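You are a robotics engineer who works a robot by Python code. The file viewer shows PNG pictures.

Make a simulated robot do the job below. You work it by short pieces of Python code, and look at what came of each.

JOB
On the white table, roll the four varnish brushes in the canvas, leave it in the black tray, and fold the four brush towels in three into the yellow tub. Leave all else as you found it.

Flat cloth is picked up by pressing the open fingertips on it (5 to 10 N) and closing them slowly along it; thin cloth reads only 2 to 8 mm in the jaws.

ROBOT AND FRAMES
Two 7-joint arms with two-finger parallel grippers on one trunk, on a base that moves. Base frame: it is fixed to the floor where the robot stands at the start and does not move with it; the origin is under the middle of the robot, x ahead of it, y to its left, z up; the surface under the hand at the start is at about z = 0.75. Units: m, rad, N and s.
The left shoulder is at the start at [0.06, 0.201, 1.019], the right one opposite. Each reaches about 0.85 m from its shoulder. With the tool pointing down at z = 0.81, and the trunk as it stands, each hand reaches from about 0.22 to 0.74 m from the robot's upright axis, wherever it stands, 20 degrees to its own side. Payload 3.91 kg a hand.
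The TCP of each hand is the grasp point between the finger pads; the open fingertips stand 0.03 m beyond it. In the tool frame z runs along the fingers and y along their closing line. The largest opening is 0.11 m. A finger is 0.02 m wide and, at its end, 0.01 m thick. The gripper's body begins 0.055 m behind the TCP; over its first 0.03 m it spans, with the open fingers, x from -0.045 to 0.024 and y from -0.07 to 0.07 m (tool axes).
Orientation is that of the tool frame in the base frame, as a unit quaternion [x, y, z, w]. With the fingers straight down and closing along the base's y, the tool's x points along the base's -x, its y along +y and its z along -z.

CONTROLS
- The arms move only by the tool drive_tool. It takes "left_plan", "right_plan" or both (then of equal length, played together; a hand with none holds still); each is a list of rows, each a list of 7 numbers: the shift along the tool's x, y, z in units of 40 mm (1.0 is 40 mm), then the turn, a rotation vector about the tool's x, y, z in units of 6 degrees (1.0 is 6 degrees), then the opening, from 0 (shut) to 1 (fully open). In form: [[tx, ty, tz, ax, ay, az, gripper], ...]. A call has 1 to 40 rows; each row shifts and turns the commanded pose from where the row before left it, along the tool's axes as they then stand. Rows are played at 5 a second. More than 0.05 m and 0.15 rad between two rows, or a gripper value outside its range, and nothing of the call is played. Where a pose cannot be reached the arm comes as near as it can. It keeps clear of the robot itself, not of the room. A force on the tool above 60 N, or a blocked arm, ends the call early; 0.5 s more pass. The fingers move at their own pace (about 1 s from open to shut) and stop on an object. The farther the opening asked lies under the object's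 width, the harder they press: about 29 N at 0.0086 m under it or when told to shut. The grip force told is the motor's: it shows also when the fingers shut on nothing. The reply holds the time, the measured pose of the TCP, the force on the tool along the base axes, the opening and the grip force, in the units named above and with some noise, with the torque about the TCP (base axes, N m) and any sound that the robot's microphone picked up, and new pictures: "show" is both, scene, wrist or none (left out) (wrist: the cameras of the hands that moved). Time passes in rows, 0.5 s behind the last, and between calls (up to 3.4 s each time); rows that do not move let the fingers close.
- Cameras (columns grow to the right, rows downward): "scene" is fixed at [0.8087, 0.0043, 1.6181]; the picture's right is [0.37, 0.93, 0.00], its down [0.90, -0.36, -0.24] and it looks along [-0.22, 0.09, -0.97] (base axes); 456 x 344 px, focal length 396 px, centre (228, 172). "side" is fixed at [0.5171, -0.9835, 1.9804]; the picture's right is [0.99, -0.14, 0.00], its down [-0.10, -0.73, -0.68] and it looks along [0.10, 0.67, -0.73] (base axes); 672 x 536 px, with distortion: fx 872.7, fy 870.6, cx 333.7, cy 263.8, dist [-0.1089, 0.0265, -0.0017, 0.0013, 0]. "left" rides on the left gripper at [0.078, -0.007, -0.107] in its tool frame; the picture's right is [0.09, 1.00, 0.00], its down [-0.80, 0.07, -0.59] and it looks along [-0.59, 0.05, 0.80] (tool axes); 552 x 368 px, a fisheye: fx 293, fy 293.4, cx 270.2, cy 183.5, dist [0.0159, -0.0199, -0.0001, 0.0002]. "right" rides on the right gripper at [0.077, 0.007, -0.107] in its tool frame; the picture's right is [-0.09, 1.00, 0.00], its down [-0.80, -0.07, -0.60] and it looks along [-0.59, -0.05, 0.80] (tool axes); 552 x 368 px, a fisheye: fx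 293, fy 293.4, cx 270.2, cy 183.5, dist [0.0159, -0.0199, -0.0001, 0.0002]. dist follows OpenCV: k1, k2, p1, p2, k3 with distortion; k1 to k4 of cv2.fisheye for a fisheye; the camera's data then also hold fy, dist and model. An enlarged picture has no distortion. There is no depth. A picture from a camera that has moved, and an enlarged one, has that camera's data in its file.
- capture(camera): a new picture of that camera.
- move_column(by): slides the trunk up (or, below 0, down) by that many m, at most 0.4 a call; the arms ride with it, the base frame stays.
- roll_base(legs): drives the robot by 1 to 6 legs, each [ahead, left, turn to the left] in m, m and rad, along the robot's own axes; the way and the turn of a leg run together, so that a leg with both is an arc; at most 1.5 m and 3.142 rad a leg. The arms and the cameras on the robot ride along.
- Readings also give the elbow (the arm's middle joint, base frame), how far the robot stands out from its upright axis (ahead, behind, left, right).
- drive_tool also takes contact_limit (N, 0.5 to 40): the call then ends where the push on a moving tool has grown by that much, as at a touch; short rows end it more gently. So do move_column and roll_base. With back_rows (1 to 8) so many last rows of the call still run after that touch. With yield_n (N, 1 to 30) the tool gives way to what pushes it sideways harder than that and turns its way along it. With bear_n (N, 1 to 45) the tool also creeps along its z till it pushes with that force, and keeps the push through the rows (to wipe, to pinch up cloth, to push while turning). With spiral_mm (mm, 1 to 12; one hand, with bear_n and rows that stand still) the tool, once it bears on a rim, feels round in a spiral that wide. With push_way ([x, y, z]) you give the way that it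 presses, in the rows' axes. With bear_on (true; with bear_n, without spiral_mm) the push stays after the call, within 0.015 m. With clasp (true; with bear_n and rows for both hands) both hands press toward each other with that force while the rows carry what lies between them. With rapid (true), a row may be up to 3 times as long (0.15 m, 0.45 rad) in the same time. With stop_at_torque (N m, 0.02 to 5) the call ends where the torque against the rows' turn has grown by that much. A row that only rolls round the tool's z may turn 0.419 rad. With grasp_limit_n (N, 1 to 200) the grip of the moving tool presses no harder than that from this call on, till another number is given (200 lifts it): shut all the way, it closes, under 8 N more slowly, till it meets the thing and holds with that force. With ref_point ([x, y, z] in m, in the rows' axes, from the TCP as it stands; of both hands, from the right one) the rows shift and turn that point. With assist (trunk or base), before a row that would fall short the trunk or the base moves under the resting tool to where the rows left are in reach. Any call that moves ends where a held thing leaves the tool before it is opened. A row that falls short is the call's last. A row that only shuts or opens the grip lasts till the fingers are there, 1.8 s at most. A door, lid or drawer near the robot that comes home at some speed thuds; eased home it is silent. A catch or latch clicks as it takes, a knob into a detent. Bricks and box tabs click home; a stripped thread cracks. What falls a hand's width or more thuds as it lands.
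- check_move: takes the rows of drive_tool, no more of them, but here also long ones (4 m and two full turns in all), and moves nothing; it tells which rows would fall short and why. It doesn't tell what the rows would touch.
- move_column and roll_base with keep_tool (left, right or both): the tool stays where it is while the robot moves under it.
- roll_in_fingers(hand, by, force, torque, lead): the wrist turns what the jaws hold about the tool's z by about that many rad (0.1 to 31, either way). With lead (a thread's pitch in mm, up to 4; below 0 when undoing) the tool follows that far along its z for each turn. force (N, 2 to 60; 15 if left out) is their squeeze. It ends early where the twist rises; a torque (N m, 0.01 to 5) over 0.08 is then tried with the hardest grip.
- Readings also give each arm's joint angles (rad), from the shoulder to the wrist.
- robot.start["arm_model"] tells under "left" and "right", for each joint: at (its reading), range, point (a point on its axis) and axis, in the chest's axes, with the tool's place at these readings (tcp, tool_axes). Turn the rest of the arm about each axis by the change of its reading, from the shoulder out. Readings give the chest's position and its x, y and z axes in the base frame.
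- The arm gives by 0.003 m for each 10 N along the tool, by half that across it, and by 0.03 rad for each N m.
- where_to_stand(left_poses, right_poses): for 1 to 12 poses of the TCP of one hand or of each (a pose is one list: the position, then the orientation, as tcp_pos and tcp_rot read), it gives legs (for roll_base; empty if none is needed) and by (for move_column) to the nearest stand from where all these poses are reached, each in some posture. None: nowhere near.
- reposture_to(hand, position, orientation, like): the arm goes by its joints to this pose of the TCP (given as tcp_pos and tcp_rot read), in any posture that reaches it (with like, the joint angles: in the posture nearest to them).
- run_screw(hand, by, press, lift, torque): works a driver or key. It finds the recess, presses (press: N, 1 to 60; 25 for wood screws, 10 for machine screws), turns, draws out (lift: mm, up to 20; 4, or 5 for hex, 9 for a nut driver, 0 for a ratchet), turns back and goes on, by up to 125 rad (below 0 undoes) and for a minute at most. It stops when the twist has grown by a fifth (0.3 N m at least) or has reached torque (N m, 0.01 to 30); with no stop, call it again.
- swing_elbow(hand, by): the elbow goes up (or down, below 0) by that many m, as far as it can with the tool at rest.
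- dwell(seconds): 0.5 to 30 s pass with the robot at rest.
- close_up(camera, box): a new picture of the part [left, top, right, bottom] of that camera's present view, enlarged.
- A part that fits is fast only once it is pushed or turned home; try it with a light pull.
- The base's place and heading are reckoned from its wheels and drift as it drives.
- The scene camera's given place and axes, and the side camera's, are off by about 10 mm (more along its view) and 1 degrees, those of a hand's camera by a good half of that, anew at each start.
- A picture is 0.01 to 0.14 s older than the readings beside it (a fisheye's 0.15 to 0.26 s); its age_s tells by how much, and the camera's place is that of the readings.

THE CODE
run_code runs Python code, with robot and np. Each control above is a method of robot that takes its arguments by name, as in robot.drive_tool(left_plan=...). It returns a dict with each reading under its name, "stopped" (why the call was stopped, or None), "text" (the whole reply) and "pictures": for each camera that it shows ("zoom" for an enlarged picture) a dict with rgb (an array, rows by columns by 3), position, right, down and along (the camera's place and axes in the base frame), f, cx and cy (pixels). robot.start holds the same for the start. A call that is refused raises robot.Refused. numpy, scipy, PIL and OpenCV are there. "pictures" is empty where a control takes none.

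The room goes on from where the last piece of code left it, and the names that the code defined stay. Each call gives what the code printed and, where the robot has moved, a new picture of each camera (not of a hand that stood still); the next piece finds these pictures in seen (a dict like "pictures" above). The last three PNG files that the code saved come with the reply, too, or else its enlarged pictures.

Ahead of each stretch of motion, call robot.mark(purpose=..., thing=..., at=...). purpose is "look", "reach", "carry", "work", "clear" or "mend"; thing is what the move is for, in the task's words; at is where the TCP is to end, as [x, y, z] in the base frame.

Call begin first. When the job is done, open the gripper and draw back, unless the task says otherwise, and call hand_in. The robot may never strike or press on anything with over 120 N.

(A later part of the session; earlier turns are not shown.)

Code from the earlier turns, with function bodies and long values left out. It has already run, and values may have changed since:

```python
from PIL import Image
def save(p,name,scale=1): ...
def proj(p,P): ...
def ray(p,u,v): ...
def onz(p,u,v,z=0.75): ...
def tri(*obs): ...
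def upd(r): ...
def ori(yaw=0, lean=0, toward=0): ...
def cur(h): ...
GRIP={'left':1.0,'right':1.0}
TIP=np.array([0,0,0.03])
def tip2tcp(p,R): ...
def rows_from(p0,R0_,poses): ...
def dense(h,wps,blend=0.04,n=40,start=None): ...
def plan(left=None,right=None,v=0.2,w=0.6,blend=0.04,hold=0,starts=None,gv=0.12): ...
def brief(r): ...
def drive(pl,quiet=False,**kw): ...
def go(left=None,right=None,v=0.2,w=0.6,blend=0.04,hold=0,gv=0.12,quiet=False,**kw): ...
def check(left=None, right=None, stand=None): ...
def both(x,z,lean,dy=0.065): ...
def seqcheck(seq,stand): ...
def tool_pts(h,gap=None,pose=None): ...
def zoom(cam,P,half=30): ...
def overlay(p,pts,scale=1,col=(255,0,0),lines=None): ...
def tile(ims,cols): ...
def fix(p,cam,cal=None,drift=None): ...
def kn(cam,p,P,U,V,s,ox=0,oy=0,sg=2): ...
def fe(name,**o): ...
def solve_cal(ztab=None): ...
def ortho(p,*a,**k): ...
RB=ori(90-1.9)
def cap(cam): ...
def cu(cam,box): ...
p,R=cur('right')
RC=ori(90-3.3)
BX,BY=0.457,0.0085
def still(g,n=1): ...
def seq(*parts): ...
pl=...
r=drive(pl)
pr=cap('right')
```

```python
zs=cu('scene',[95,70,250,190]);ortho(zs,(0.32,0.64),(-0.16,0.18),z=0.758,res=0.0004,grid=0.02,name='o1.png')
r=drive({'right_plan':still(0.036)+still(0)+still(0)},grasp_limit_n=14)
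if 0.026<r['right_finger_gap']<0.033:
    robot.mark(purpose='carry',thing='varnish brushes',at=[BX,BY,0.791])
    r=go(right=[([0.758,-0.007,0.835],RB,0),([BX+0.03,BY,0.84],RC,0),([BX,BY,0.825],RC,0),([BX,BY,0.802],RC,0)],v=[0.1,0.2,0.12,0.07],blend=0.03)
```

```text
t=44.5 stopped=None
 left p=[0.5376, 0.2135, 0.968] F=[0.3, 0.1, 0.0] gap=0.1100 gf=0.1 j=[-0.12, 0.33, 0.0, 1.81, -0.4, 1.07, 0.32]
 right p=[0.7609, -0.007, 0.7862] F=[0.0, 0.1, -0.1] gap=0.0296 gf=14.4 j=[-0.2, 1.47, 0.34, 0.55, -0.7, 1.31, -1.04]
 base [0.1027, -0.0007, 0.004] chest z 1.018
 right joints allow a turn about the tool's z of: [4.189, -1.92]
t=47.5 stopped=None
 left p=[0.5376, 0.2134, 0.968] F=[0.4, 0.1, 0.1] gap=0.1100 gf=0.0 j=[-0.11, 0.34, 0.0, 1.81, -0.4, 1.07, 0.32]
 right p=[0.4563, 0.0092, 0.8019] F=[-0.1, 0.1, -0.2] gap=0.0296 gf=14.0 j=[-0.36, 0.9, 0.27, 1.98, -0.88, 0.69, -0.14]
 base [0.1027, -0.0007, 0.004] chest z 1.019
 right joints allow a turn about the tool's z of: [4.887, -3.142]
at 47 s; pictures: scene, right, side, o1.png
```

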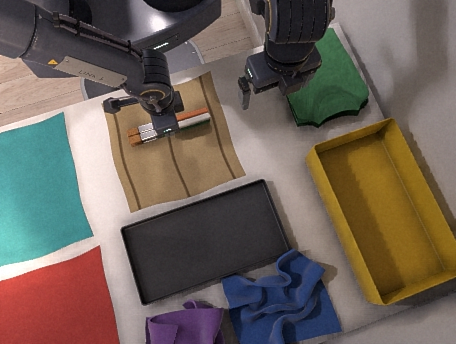

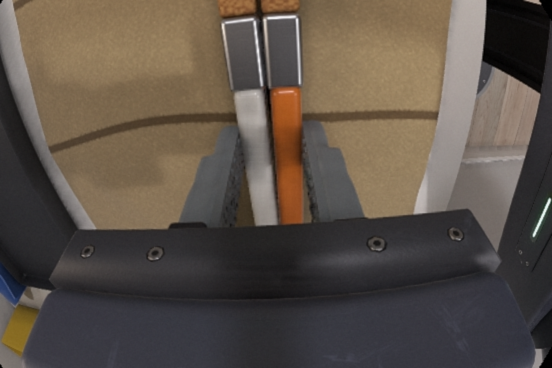

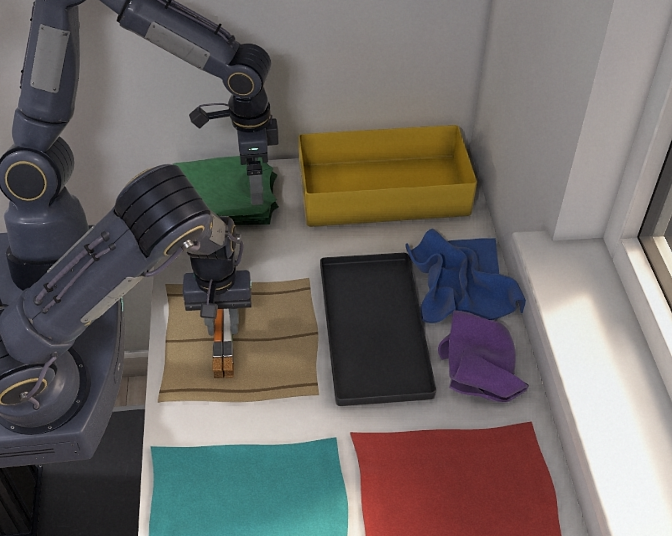

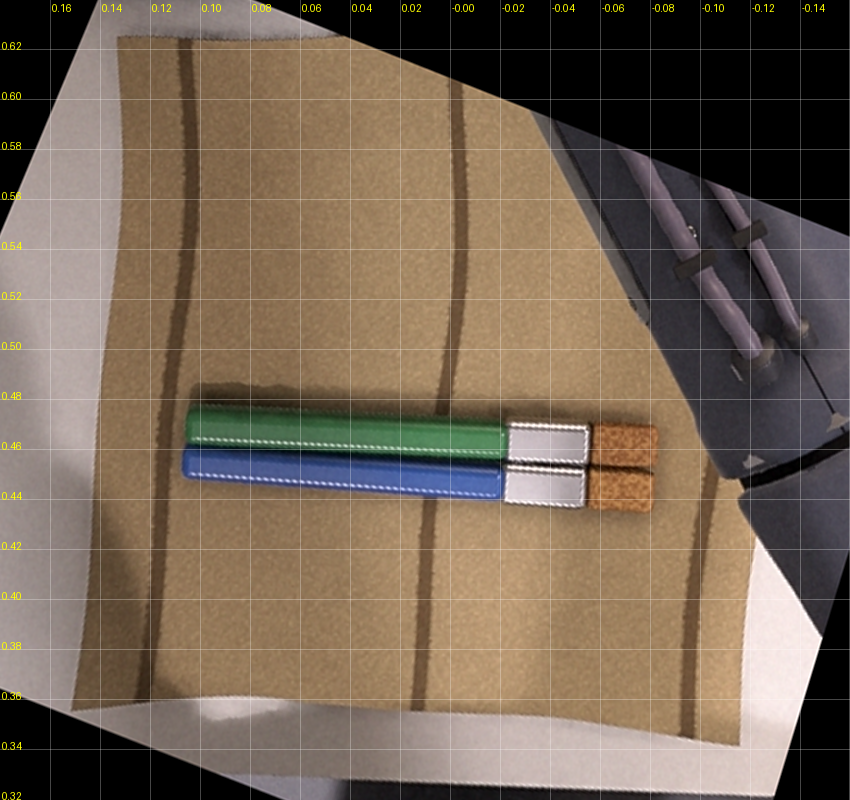

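```python
r=go(right=[([0.4572,BY,0.784],RC,0)],v=0.02,contact_limit=2.5)
save(cu('side',[170,300,290,400]),'z1.png')
```

```text
t=51.0 stopped=stopped in row 5 (right hand): the force on the tool changed by as much as was asked; the commanded pose now lies on the row's line, as far along as the tool got
 left p=[0.5375, 0.2135, 0.968] F=[0.2, 0.2, 0.2] gap=0.1100 gf=0.0 j=[-0.11, 0.34, 0.0, 1.81, -0.4, 1.07, 0.32]
 right p=[0.4572, 0.0087, 0.793] F=[-0.6, 0.0, 1.0] gap=0.0296 gf=14.6 j=[-0.37, 0.92, 0.26, 1.97, -0.9, 0.67, -0.14]
 base [0.1027, -0.0007, 0.004] chest z 1.018
 right joints allow a turn about the tool's z of: [4.887, -3.142] | stopped in row 5 (right hand): the force on the tool changed by as much as was asked; the commanded pose now lies on the row's line, as far along as the tool got
at 51 s; pictures: scene, right, side, z1.png
```

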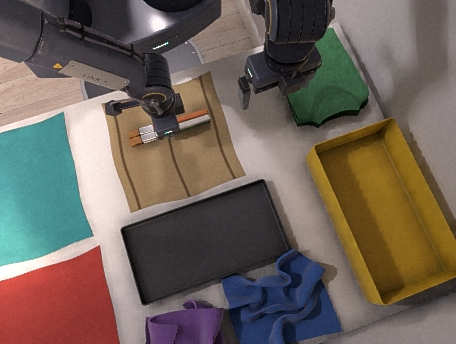

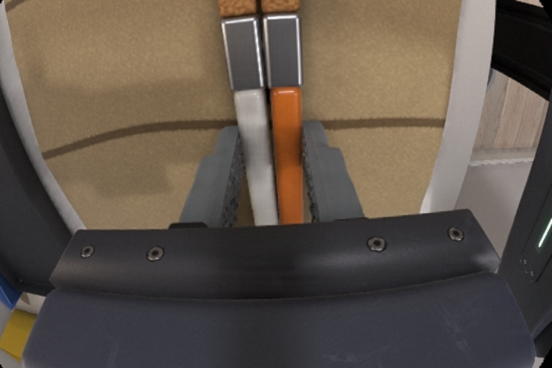

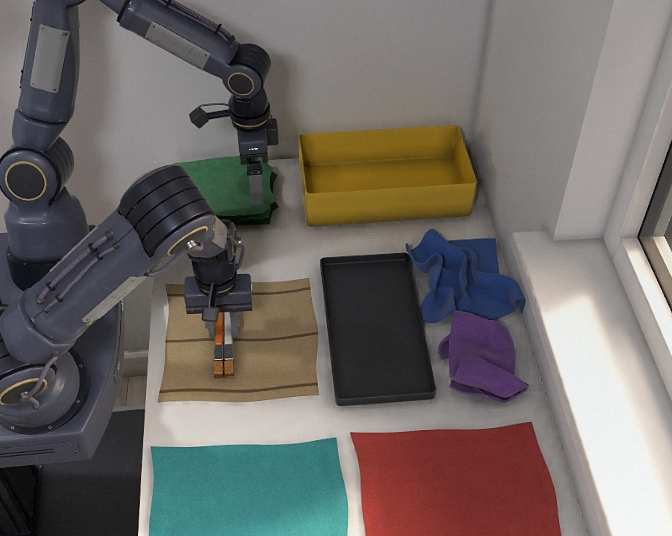

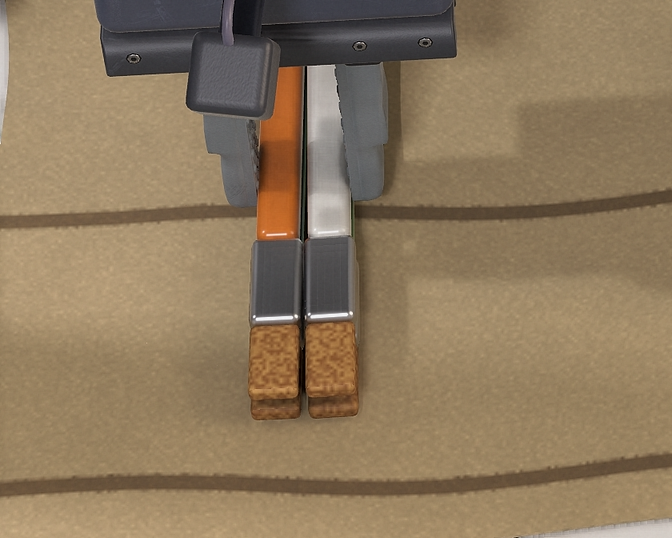

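```python
AN=-3.3;Uv=np.array([np.cos(np.radians(AN)),np.sin(np.radians(AN)),0]);Wv=np.array([-Uv[1],Uv[0],0]);O=np.array([0.4572,0.012,0])
SG={'left':1,'right':-1}
def cw(h,u,z,lean=0,g=None,w=0.068):
    # waypoint with the fingertips' middle at canvas coordinate u, height z
    R=ori(-90*SG[h]+AN,lean,AN);return (tip2tcp(O+u*Uv+SG[h]*w*Wv+[0,0,z],R),R,g)
robot.mark(purpose='reach',thing='canvas',at=list(cw('right',-0.075,0.752)[0]))
L=[([0.51,0.2,0.945],ori(-22),0.09),([0.41,0.11,0.875],ori(-80),0.05),cw('left',-0.075,0.80,0,0.036),cw('left',-0.075,0.754,0,0.036)]
Rr=[([BX,BY,0.835],RC,0.042),(cw('right',-0.065,0.81)[0]+[0,0.005,0],RC,0.038),cw('right',-0.075,0.79,0,0.036),cw('right',-0.075,0.754,0,0.036)]
GRIP['right']=0.042/0.11
pl=seq({'right_plan':still(0.042),'left_plan':still(0.11)},plan(left=L,right=Rr,v=[0.12,0.2,0.15,0.07],w=0.7,blend=0.02))
print(robot.check_move(**pl)['text'])
fold=[(-0.059,0.753,0),(-0.05,0.775,12),(-0.028,0.79,28),(0.0,0.782,45)]
print(check([cw('left',-0.075,0.8)]+[cw('left',*f) for f in fold],[cw('right',-0.075,0.8)]+[cw('right',*f) for f in fold]))
```

```text
every row is in reach
every row is in reach
at 51 s; pictures: scene, side
```

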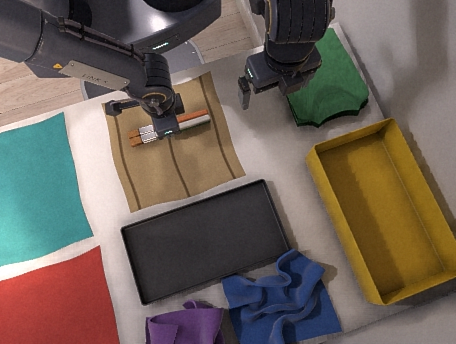

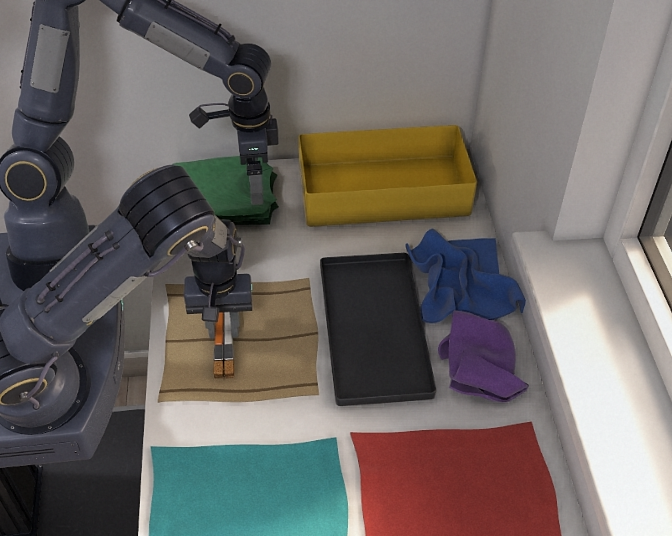

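```python
r=drive(pl)
save(cu('side',[130,230,340,420]),'z1.png',1.4)
```

```text
t=58.2 stopped=None
 left p=[0.3861, 0.0837, 0.7844] F=[0.3, -0.1, -0.1] gap=0.0354 gf=0.2 j=[-0.41, 0.76, 0.03, 2.35, -1.1, 0.38, -0.1]
 right p=[0.3785, -0.0515, 0.7833] F=[-0.1, 0.0, 0.0] gap=0.0356 gf=0.2 j=[-0.46, 0.81, 0.1, 2.32, -1.11, 0.42, 0.13]
 base [0.1027, -0.0007, 0.004] chest z 1.018
 left joints allow a turn about the tool's z of: [3.142, -5.411] | right joints allow a turn about the tool's z of: [5.061, -3.316]
at 58 s; pictures: scene, right, left, side, z1.png
```

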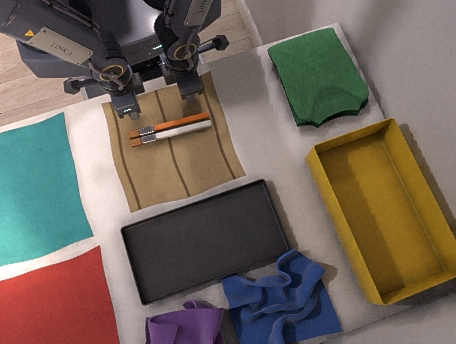

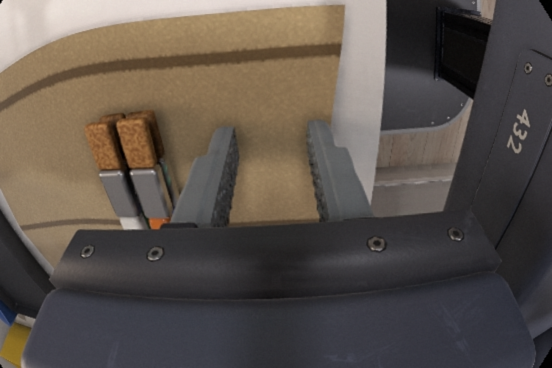

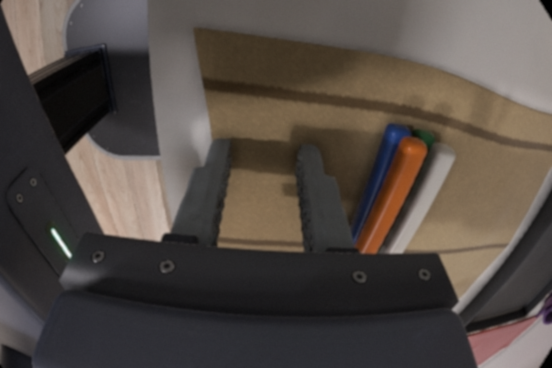

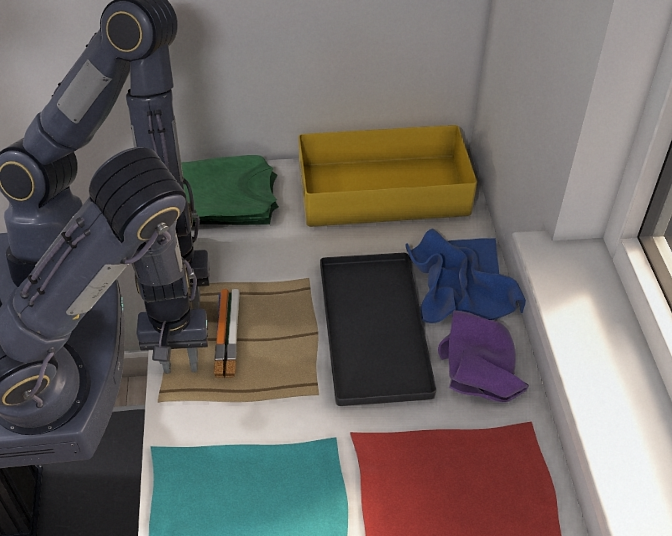

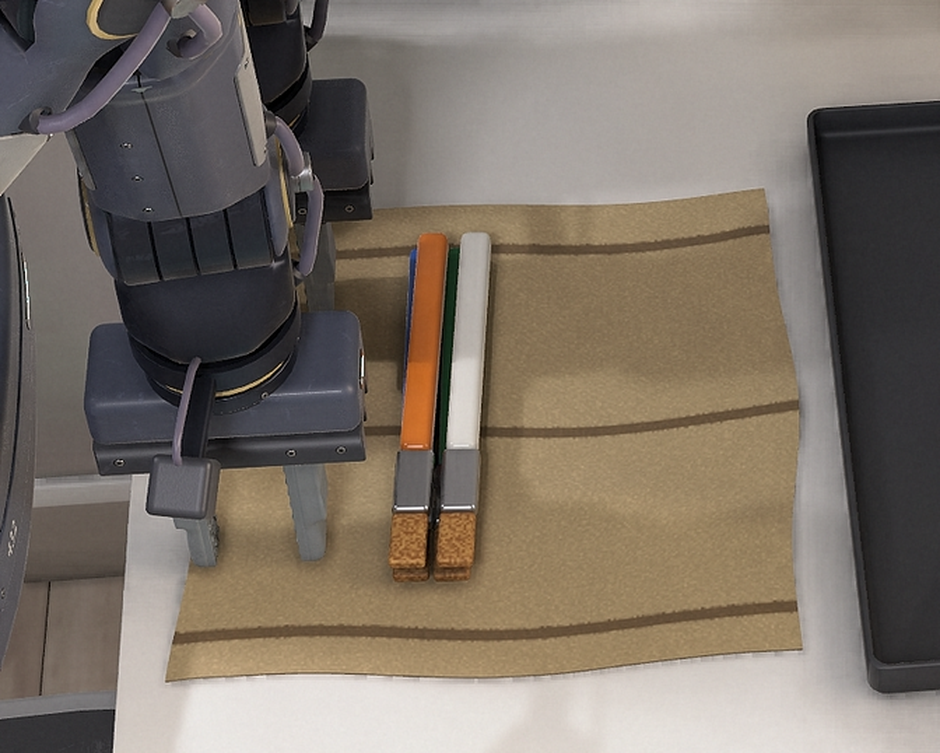

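```python
def pinch_rows(h,g0,shift=(0,0,0),n=6,pre=5,post=2):
    p,R=cur(h);t=R.inv().apply(np.asarray(shift,float))/0.04/n
    rows=still(g0,pre)
    for i in range(n): rows.append([float(t[0]),float(t[1]),0.0,0,0,0,float(g0*(1-(i+1)/n)/0.11)])
    return rows+still(0,post)
robot.mark(purpose='work',thing='canvas',at=list(cw('right',-0.061,0.751)[0]))
r=drive({h+'_plan':pinch_rows(h,0.036,Uv*0.013) for h in('left','right')},bear_n=7,grasp_limit_n=200)
save(cu('side',[130,230,340,420]),'z1.png',1.4)
```

```text
t=61.2 stopped=None
 left p=[0.3988, 0.083, 0.7816] F=[-1.5, -0.2, 6.5] gap=0.0022 gf=29.5 j=[-0.37, 0.78, 0.04, 2.31, -1.08, 0.4, -0.16]
 right p=[0.3921, -0.0516, 0.7817] F=[-0.4, 1.4, 4.6] gap=0.0022 gf=28.8 j=[-0.4, 0.82, 0.12, 2.28, -1.08, 0.44, 0.05]
 base [0.1027, -0.0007, 0.004] chest z 1.018
 left joints allow a turn about the tool's z of: [2.967, -5.411] | right joints allow a turn about the tool's z of: [5.061, -3.316]
at 61 s; pictures: scene, right, left, side, z1.png
```

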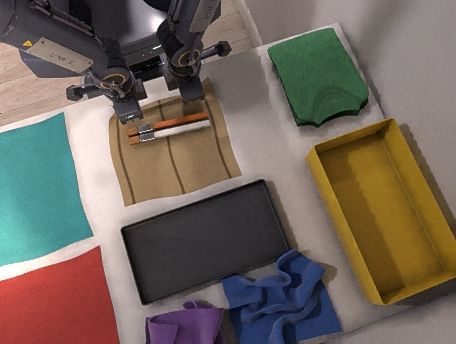

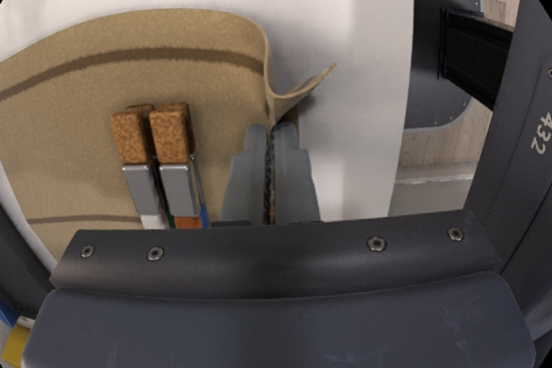

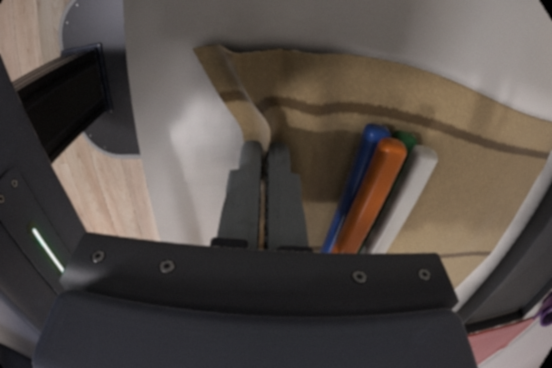

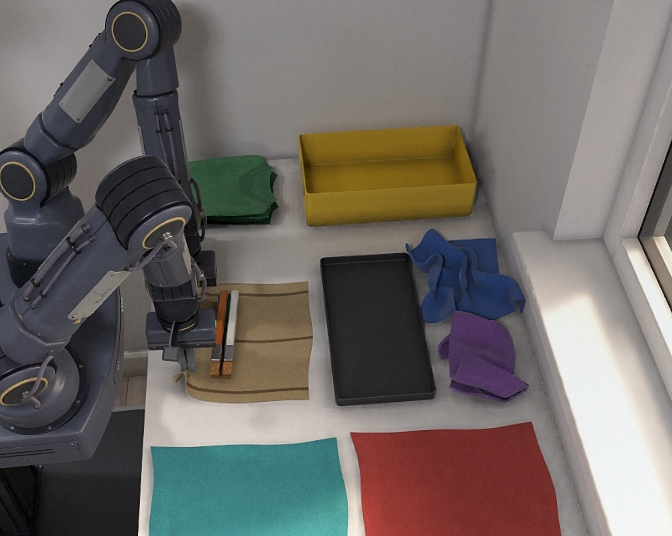

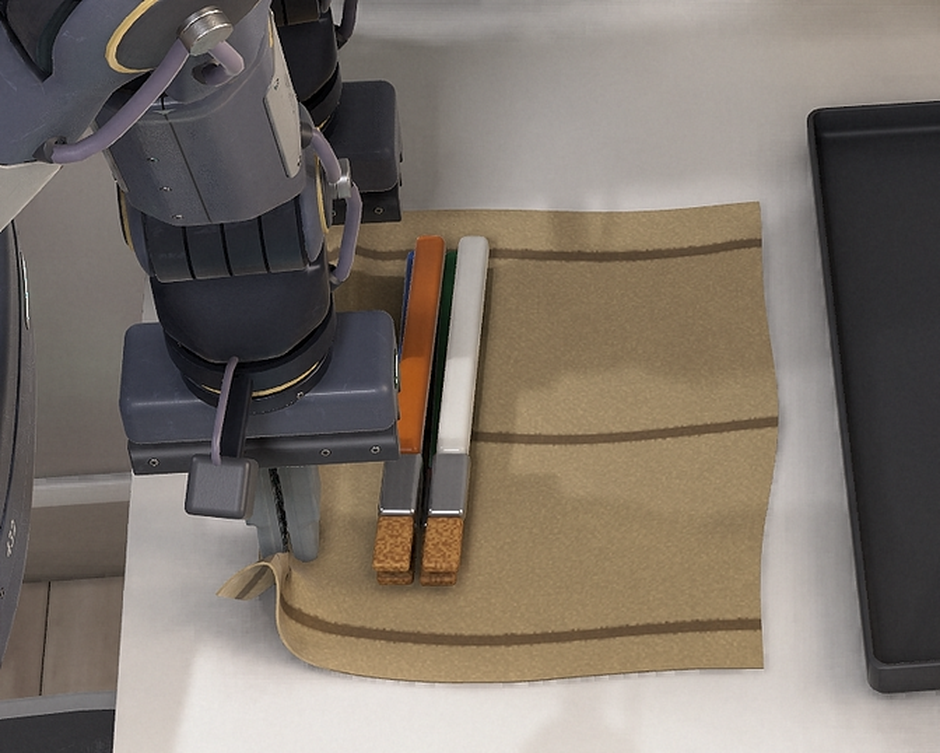

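```python
zs=cu('scene',[95,70,250,190]);zd=cu('side',[150,260,340,420])
tile([ortho(z,(0.34,0.64),(-0.16,0.18),z=0.765,res=0.0005,grid=0.02) for z in(zs,zd)],2).save('o1.png')
tile([Image.fromarray(cu(h,[130,0,450,215])['rgb']) for h in('right','left')],2).save('z1.png')
```

```text
at 61 s; pictures: o1.png, z1.png
```

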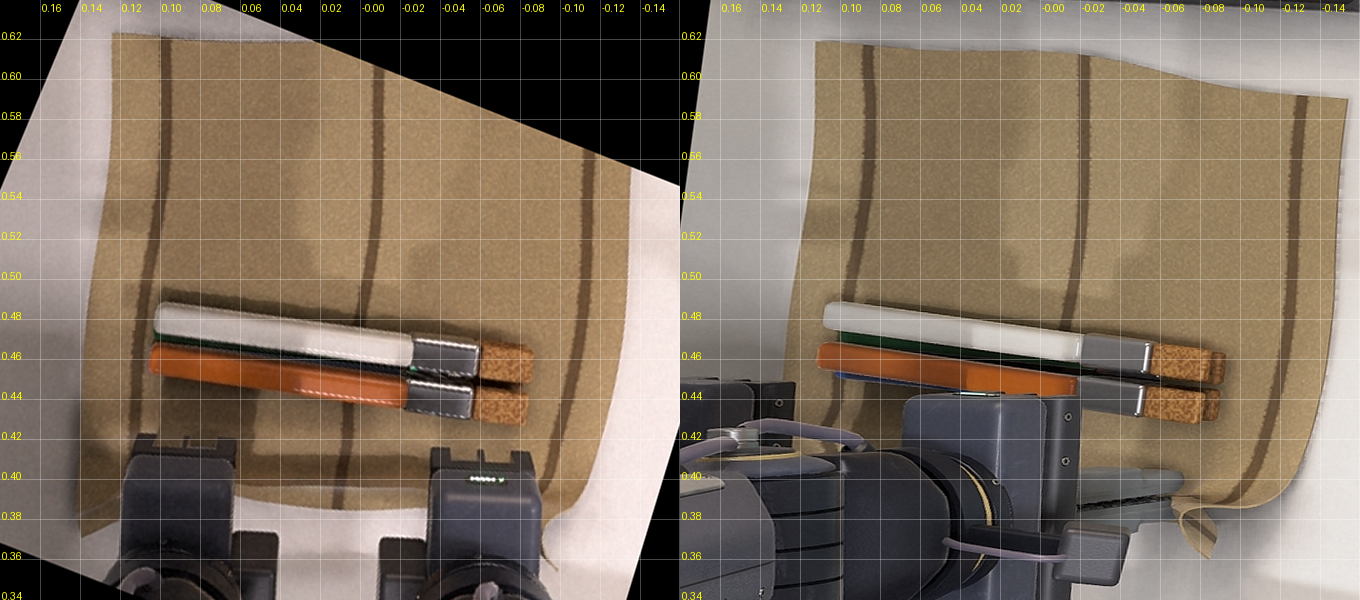

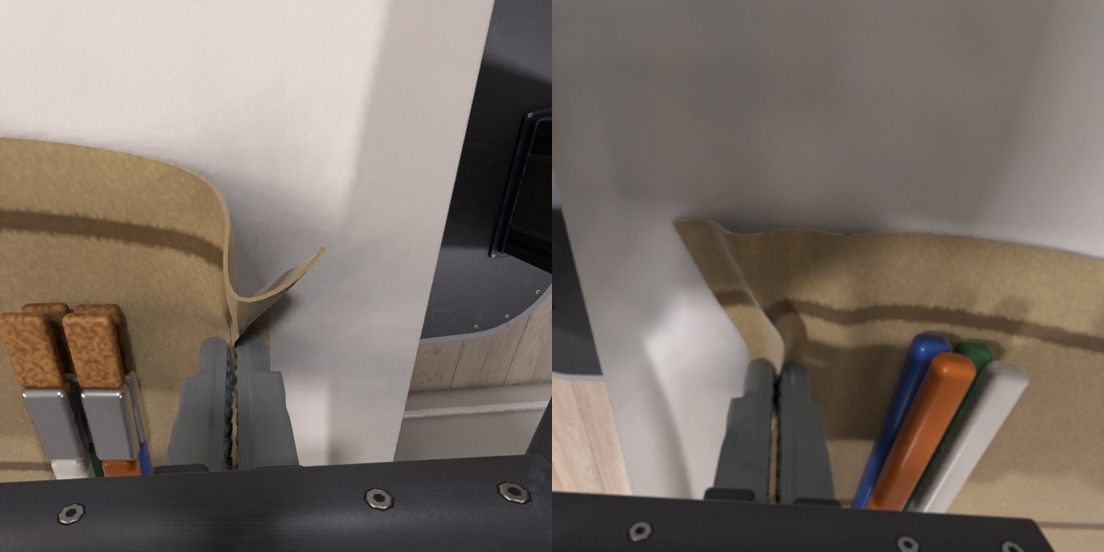

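```python
def frame(ox,oy,an):
    global O,AN,Uv,Wv
    AN=an;O=np.array([ox,oy,0]);Uv=np.array([np.cos(np.radians(AN)),np.sin(np.radians(AN)),0]);Wv=np.array([-Uv[1],Uv[0],0])
frame(0.4535,0.012,-5.5)
def uw(h):
    p,R=cur(h);t=p+R.apply(TIP)-O;return np.round([t@Uv,t@Wv,t[2]],4)
print(uw('left'),uw('right'))
wl,wr=uw('left')[1],-uw('right')[1]
L=[cw('left',-0.052,0.772,8,0,wl),cw('left',-0.028,0.794,25,0,wl),cw('left',0.006,0.786,45,0,wl)]
Rr=[cw('right',-0.047,0.77,8,0,wr),cw('right',-0.025,0.79,25,0,wr),cw('right',0.002,0.785,45,0,wr)]
robot.mark(purpose='work',thing='canvas',at=list(Rr[-1][0]))
r=go(left=L,right=Rr,v=0.06,w=0.45,blend=0.02)
save(cu('side',[130,230,340,420]),'z1.png',1.4)
```

```text
[-0.0613  0.0654  0.7516] [-0.0552 -0.069   0.7517]
t=63.9 stopped=None
 left p=[0.4865, 0.0743, 0.8064] F=[0.4, -1.3, -0.1] gap=0.0022 gf=29.7 j=[-0.0, 1.15, 0.36, 1.44, -0.4, 1.51, -0.99]
 right p=[0.4701, -0.0597, 0.8054] F=[0.0, 0.8, 0.6] gap=0.0022 gf=29.3 j=[0.09, 1.13, 0.46, 1.53, -0.38, 1.4, -0.79]
 base [0.1027, -0.0007, 0.004] chest z 1.019
 left joints allow a turn about the tool's z of: [2.443, -5.061] | right joints allow a turn about the tool's z of: [4.887, -2.793]
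at 64 s; pictures: scene, right, left, side, z1.png
```

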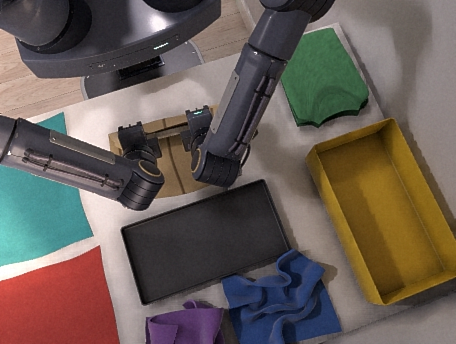

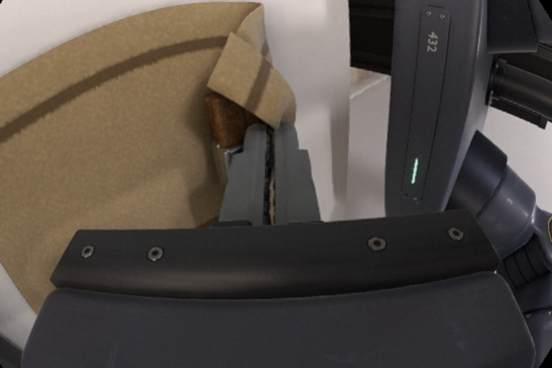

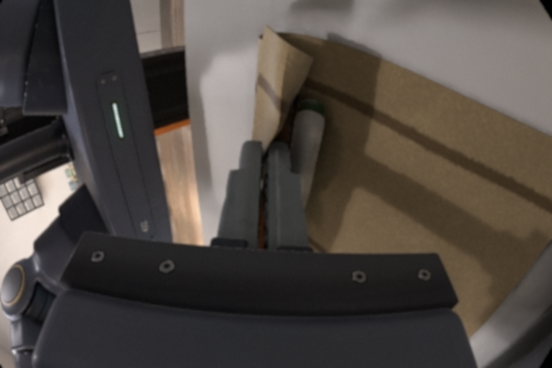

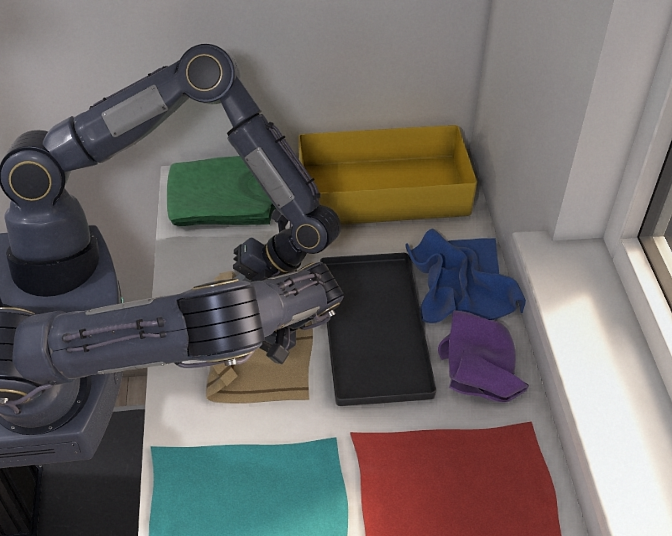

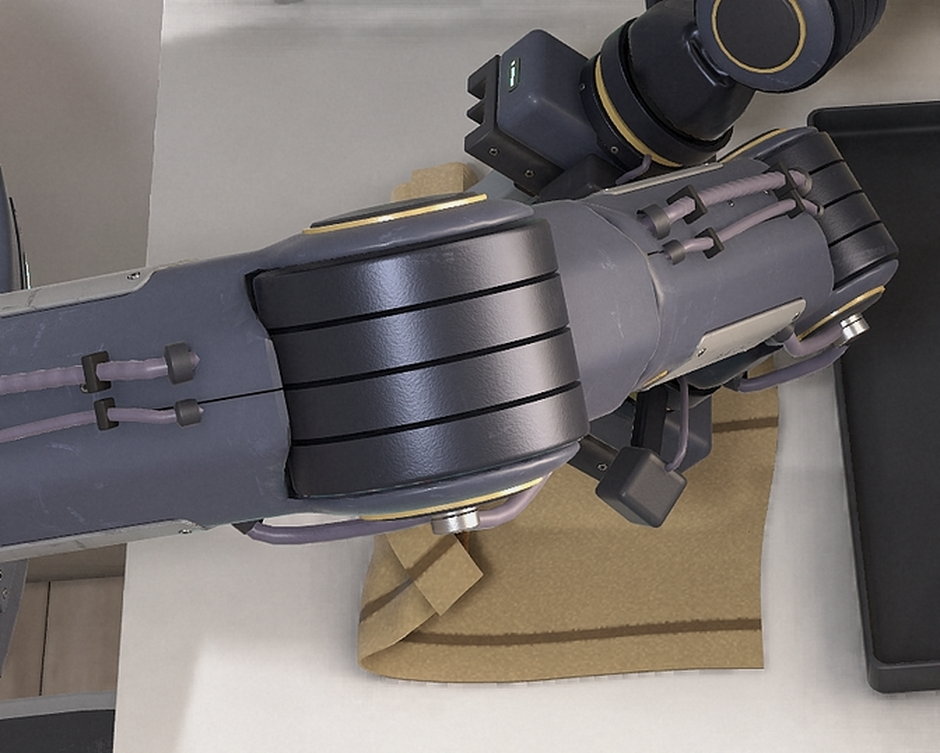

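```python
tile([Image.fromarray(cu(h,[150,0,400,215])['rgb']) for h in('right','left')],2).save('z1.png')
save(cu('scene',[95,85,250,200]),'z2.png',2.2)
```

```text
at 64 s; pictures: z1.png, z2.png
```

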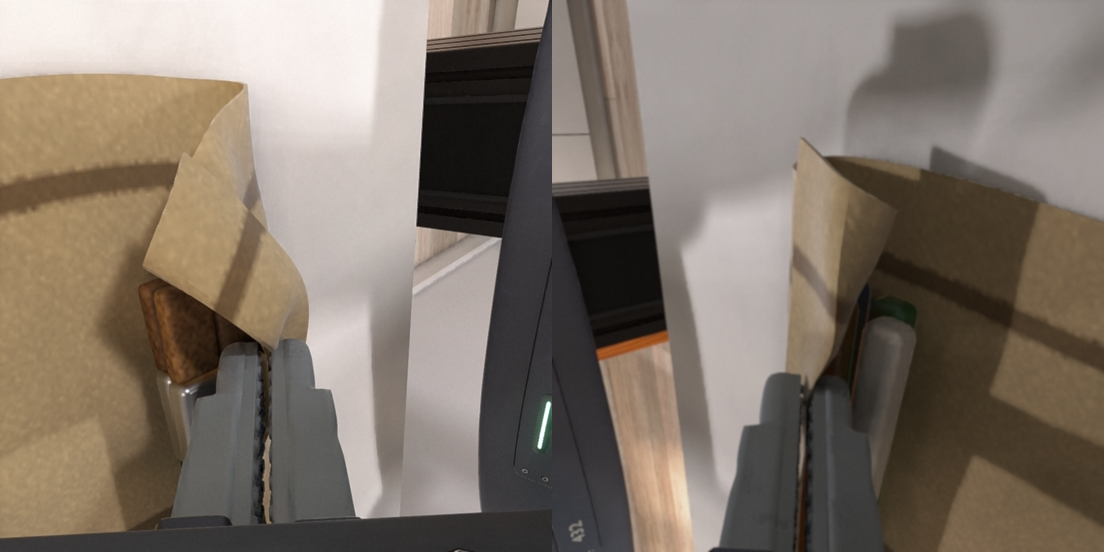

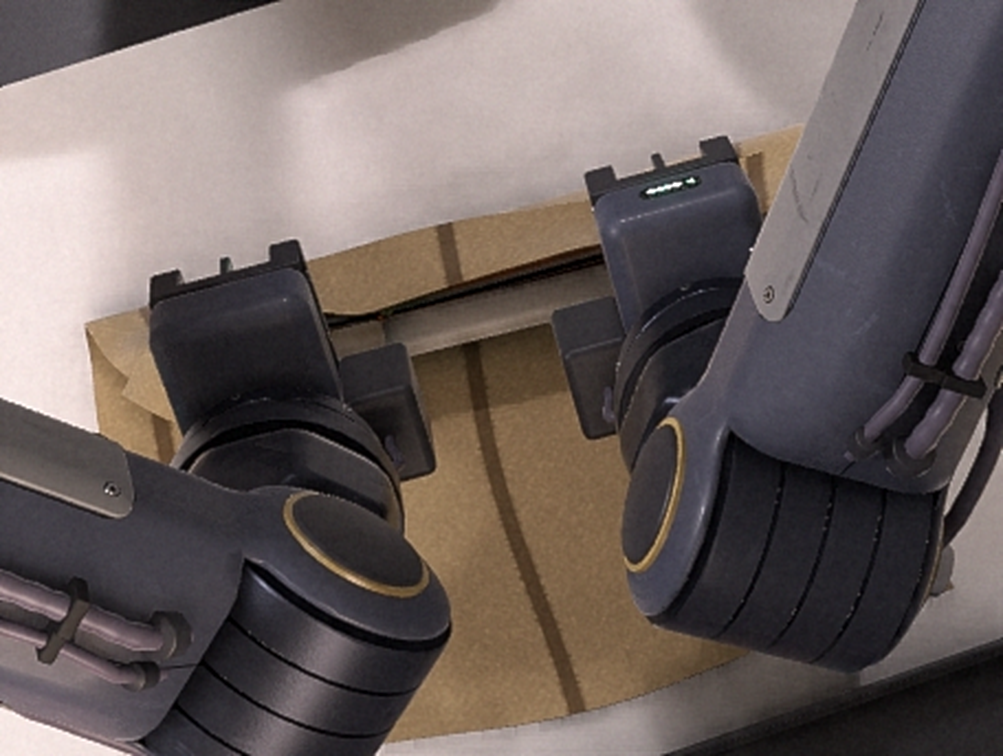

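```python
robot.mark(purpose='work',thing='canvas',at=list(cw('right',-0.005,0.815,-15)[0]))
for h in GRIP: GRIP[h]=0.012/0.11
L=[cw('left',0.03,0.787,45,0.012,wl),cw('left',0.055,0.79,42,0.016,wl),cw('left',0.04,0.82,15,0.045,0.066),cw('left',0.0,0.82,-15,0.07,0.066)]
Rr=[cw('right',0.027,0.786,45,0.012,wr),cw('right',0.052,0.789,42,0.016,wr),cw('right',0.04,0.82,15,0.045,0.068),cw('right',0.0,0.82,-15,0.07,0.068)]
pl=seq({h+'_plan':still(0.012) for h in GRIP},plan(left=L,right=Rr,v=[0.05,0.06,0.12,0.12],w=0.65,blend=0.02))
r=drive(pl)
save(cu('side',[150,260,340,420]),'z1.png',1.4);save(cu('scene',[95,85,250,200]),'z2.png',2)
```

```text
t=67.7 stopped=None
 left p=[0.4529, 0.0784, 0.8485] F=[0.5, 0.3, 0.1] gap=0.0700 gf=0.0 j=[-0.39, 0.56, 0.1, 2.31, -1.24, 0.49, -0.06]
 right p=[0.4395, -0.0555, 0.8482] F=[-0.2, -0.1, 0.1] gap=0.0702 gf=0.1 j=[-0.44, 0.61, 0.18, 2.3, -1.23, 0.6, 0.24]
 base [0.1027, -0.0007, 0.004] chest z 1.018
 left joints allow a turn about the tool's z of: [2.967, -5.411] | right joints allow a turn about the tool's z of: [5.061, -3.316]
at 68 s; pictures: scene, right, left, side, z1.png, z2.png
```

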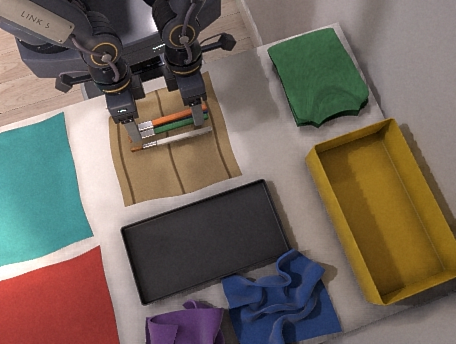

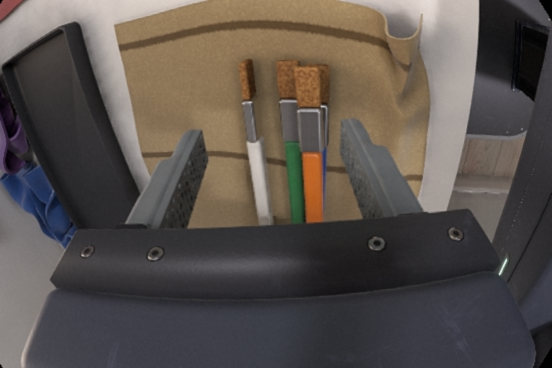

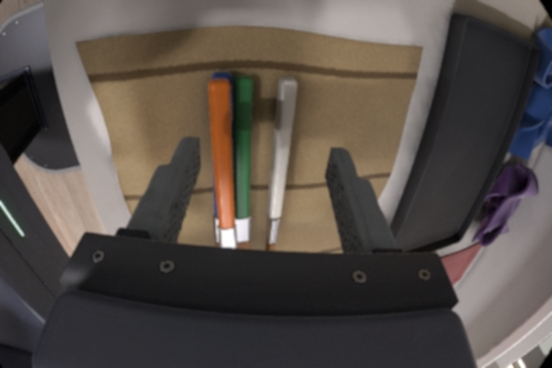

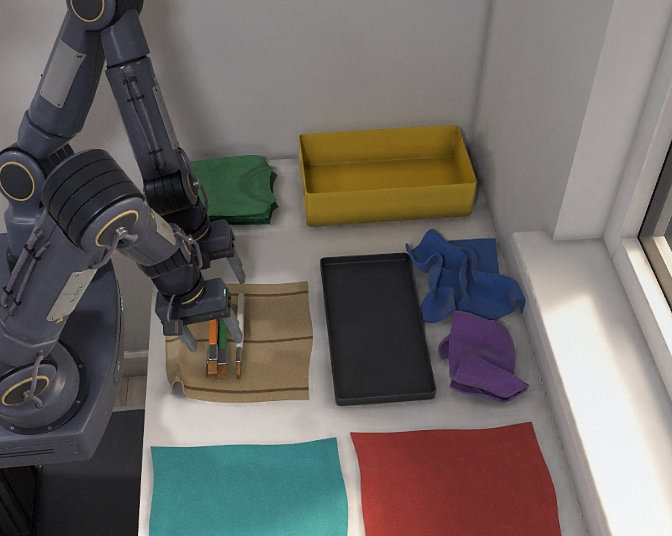

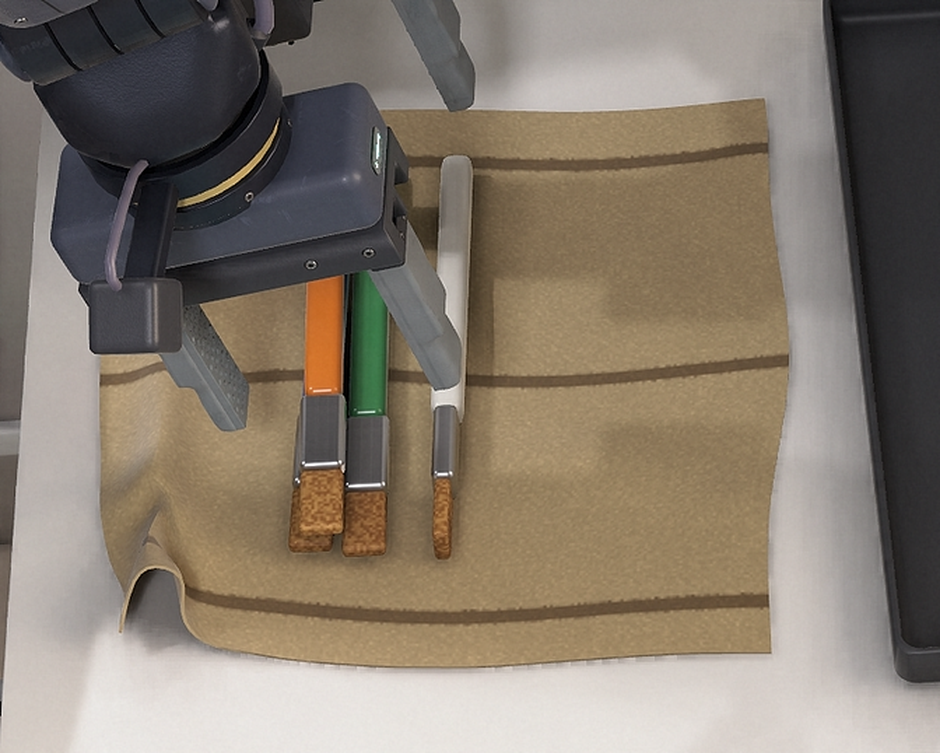

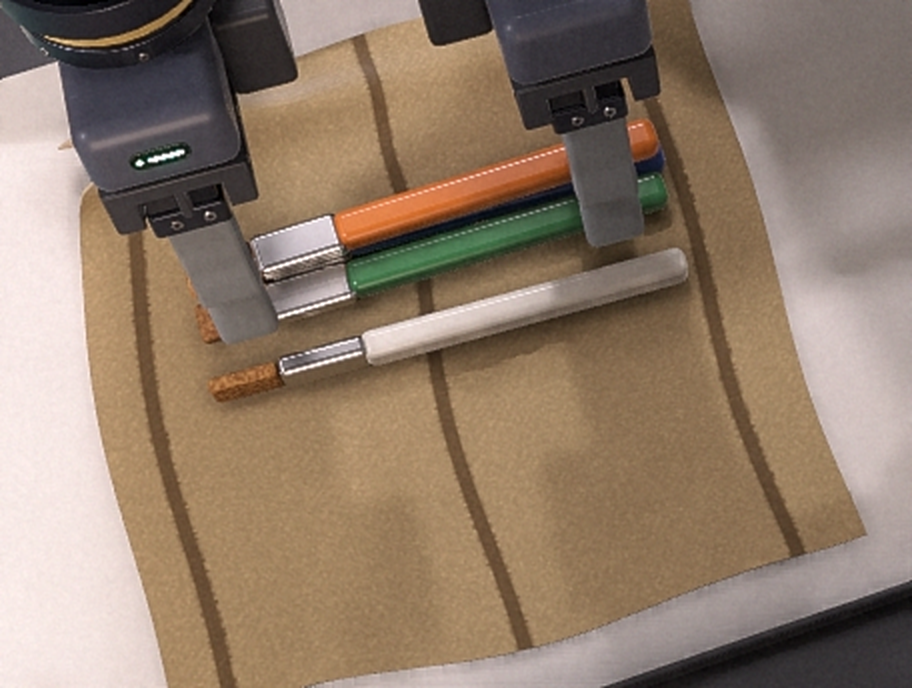

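```python
zs=cu('scene',[95,70,260,215]);pr=cap('right');pl_=cap('left')
tile([ortho(z,(0.33,0.63),(-0.16,0.16),z=0.76,res=0.0005,grid=0.02) for z in(zs,cu('side',[150,260,340,420]))],2).save('o1.png')
tile([ortho(z,(0.33,0.63),(-0.16,0.16),z=0.755,res=0.0005,grid=0.02) for z in(pl_,pr)],2).save('o2.png')
```

```text
at 68 s; pictures: o1.png, o2.png
```

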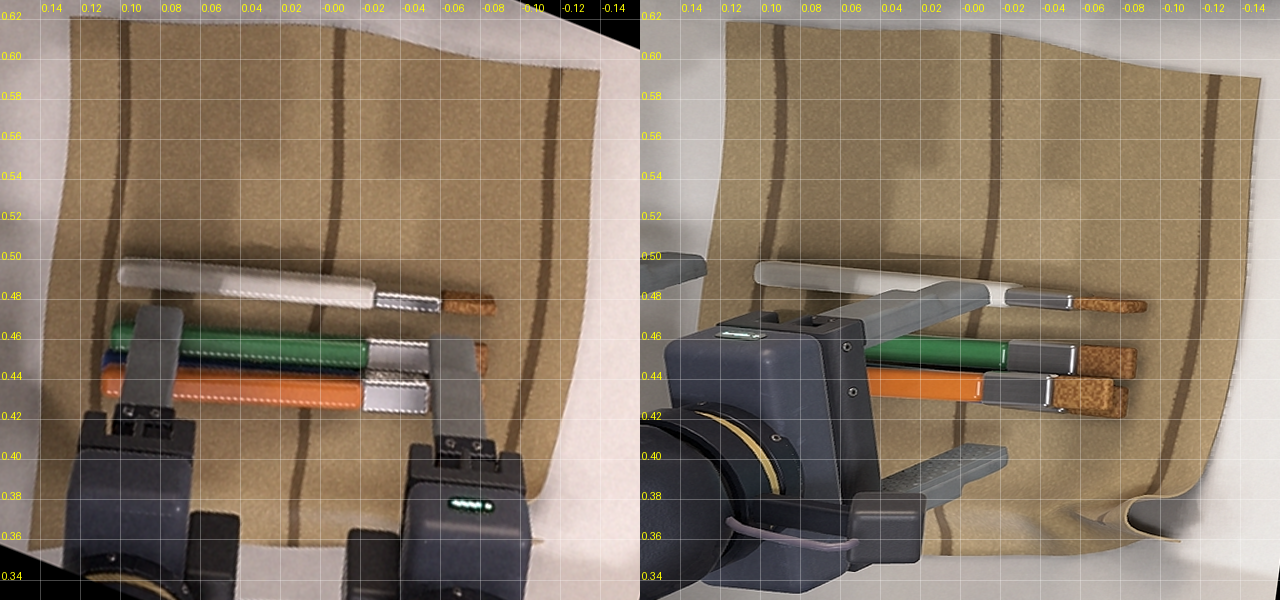

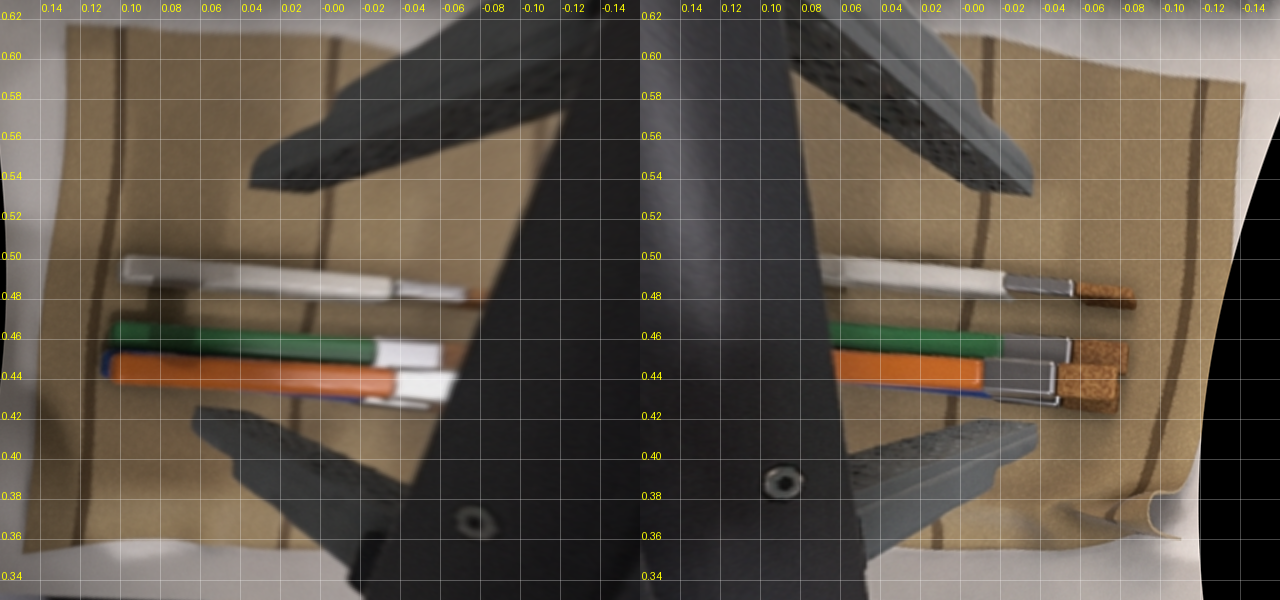

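```python
frame(0.4645,0.012,-5.3)
robot.mark(purpose='mend',thing='varnish brushes',at=list(cw('right',0,0.754)[0]))
def pair(*wps,w=0.068):
    return {h:[cw(h,*x,w=w) for x in wps] for h in('left','right')}
r=go(**pair((-0.002,0.79,0,0.08),(-0.002,0.754,0,0.08),(-0.001,0.754,0,0.066),(0.0005,0.754,0,0.041)),v=[0.12,0.07,0.05,0.05],gv=0.035,blend=0.01)
tile([Image.fromarray(cu(h,[130,0,450,215])['rgb']) for h in('right','left')],2).save('z1.png')
```

```text
t=72.0 stopped=None
 left p=[0.4713, 0.0798, 0.7842] F=[0.1, 0.8, 0.2] gap=0.0420 gf=2.9 j=[-0.18, 0.82, 0.18, 2.08, -0.95, 0.59, -0.47]
 right p=[0.4581, -0.0551, 0.7843] F=[-0.1, -0.8, -0.6] gap=0.0446 gf=8.8 j=[-0.21, 0.85, 0.23, 2.09, -0.99, 0.61, -0.16]
 base [0.1027, -0.0007, 0.004] chest z 1.018
 left joints allow a turn about the tool's z of: [2.793, -5.236] | right joints allow a turn about the tool's z of: [5.061, -2.967]
at 72 s; pictures: scene, right, left, side, z1.png
```

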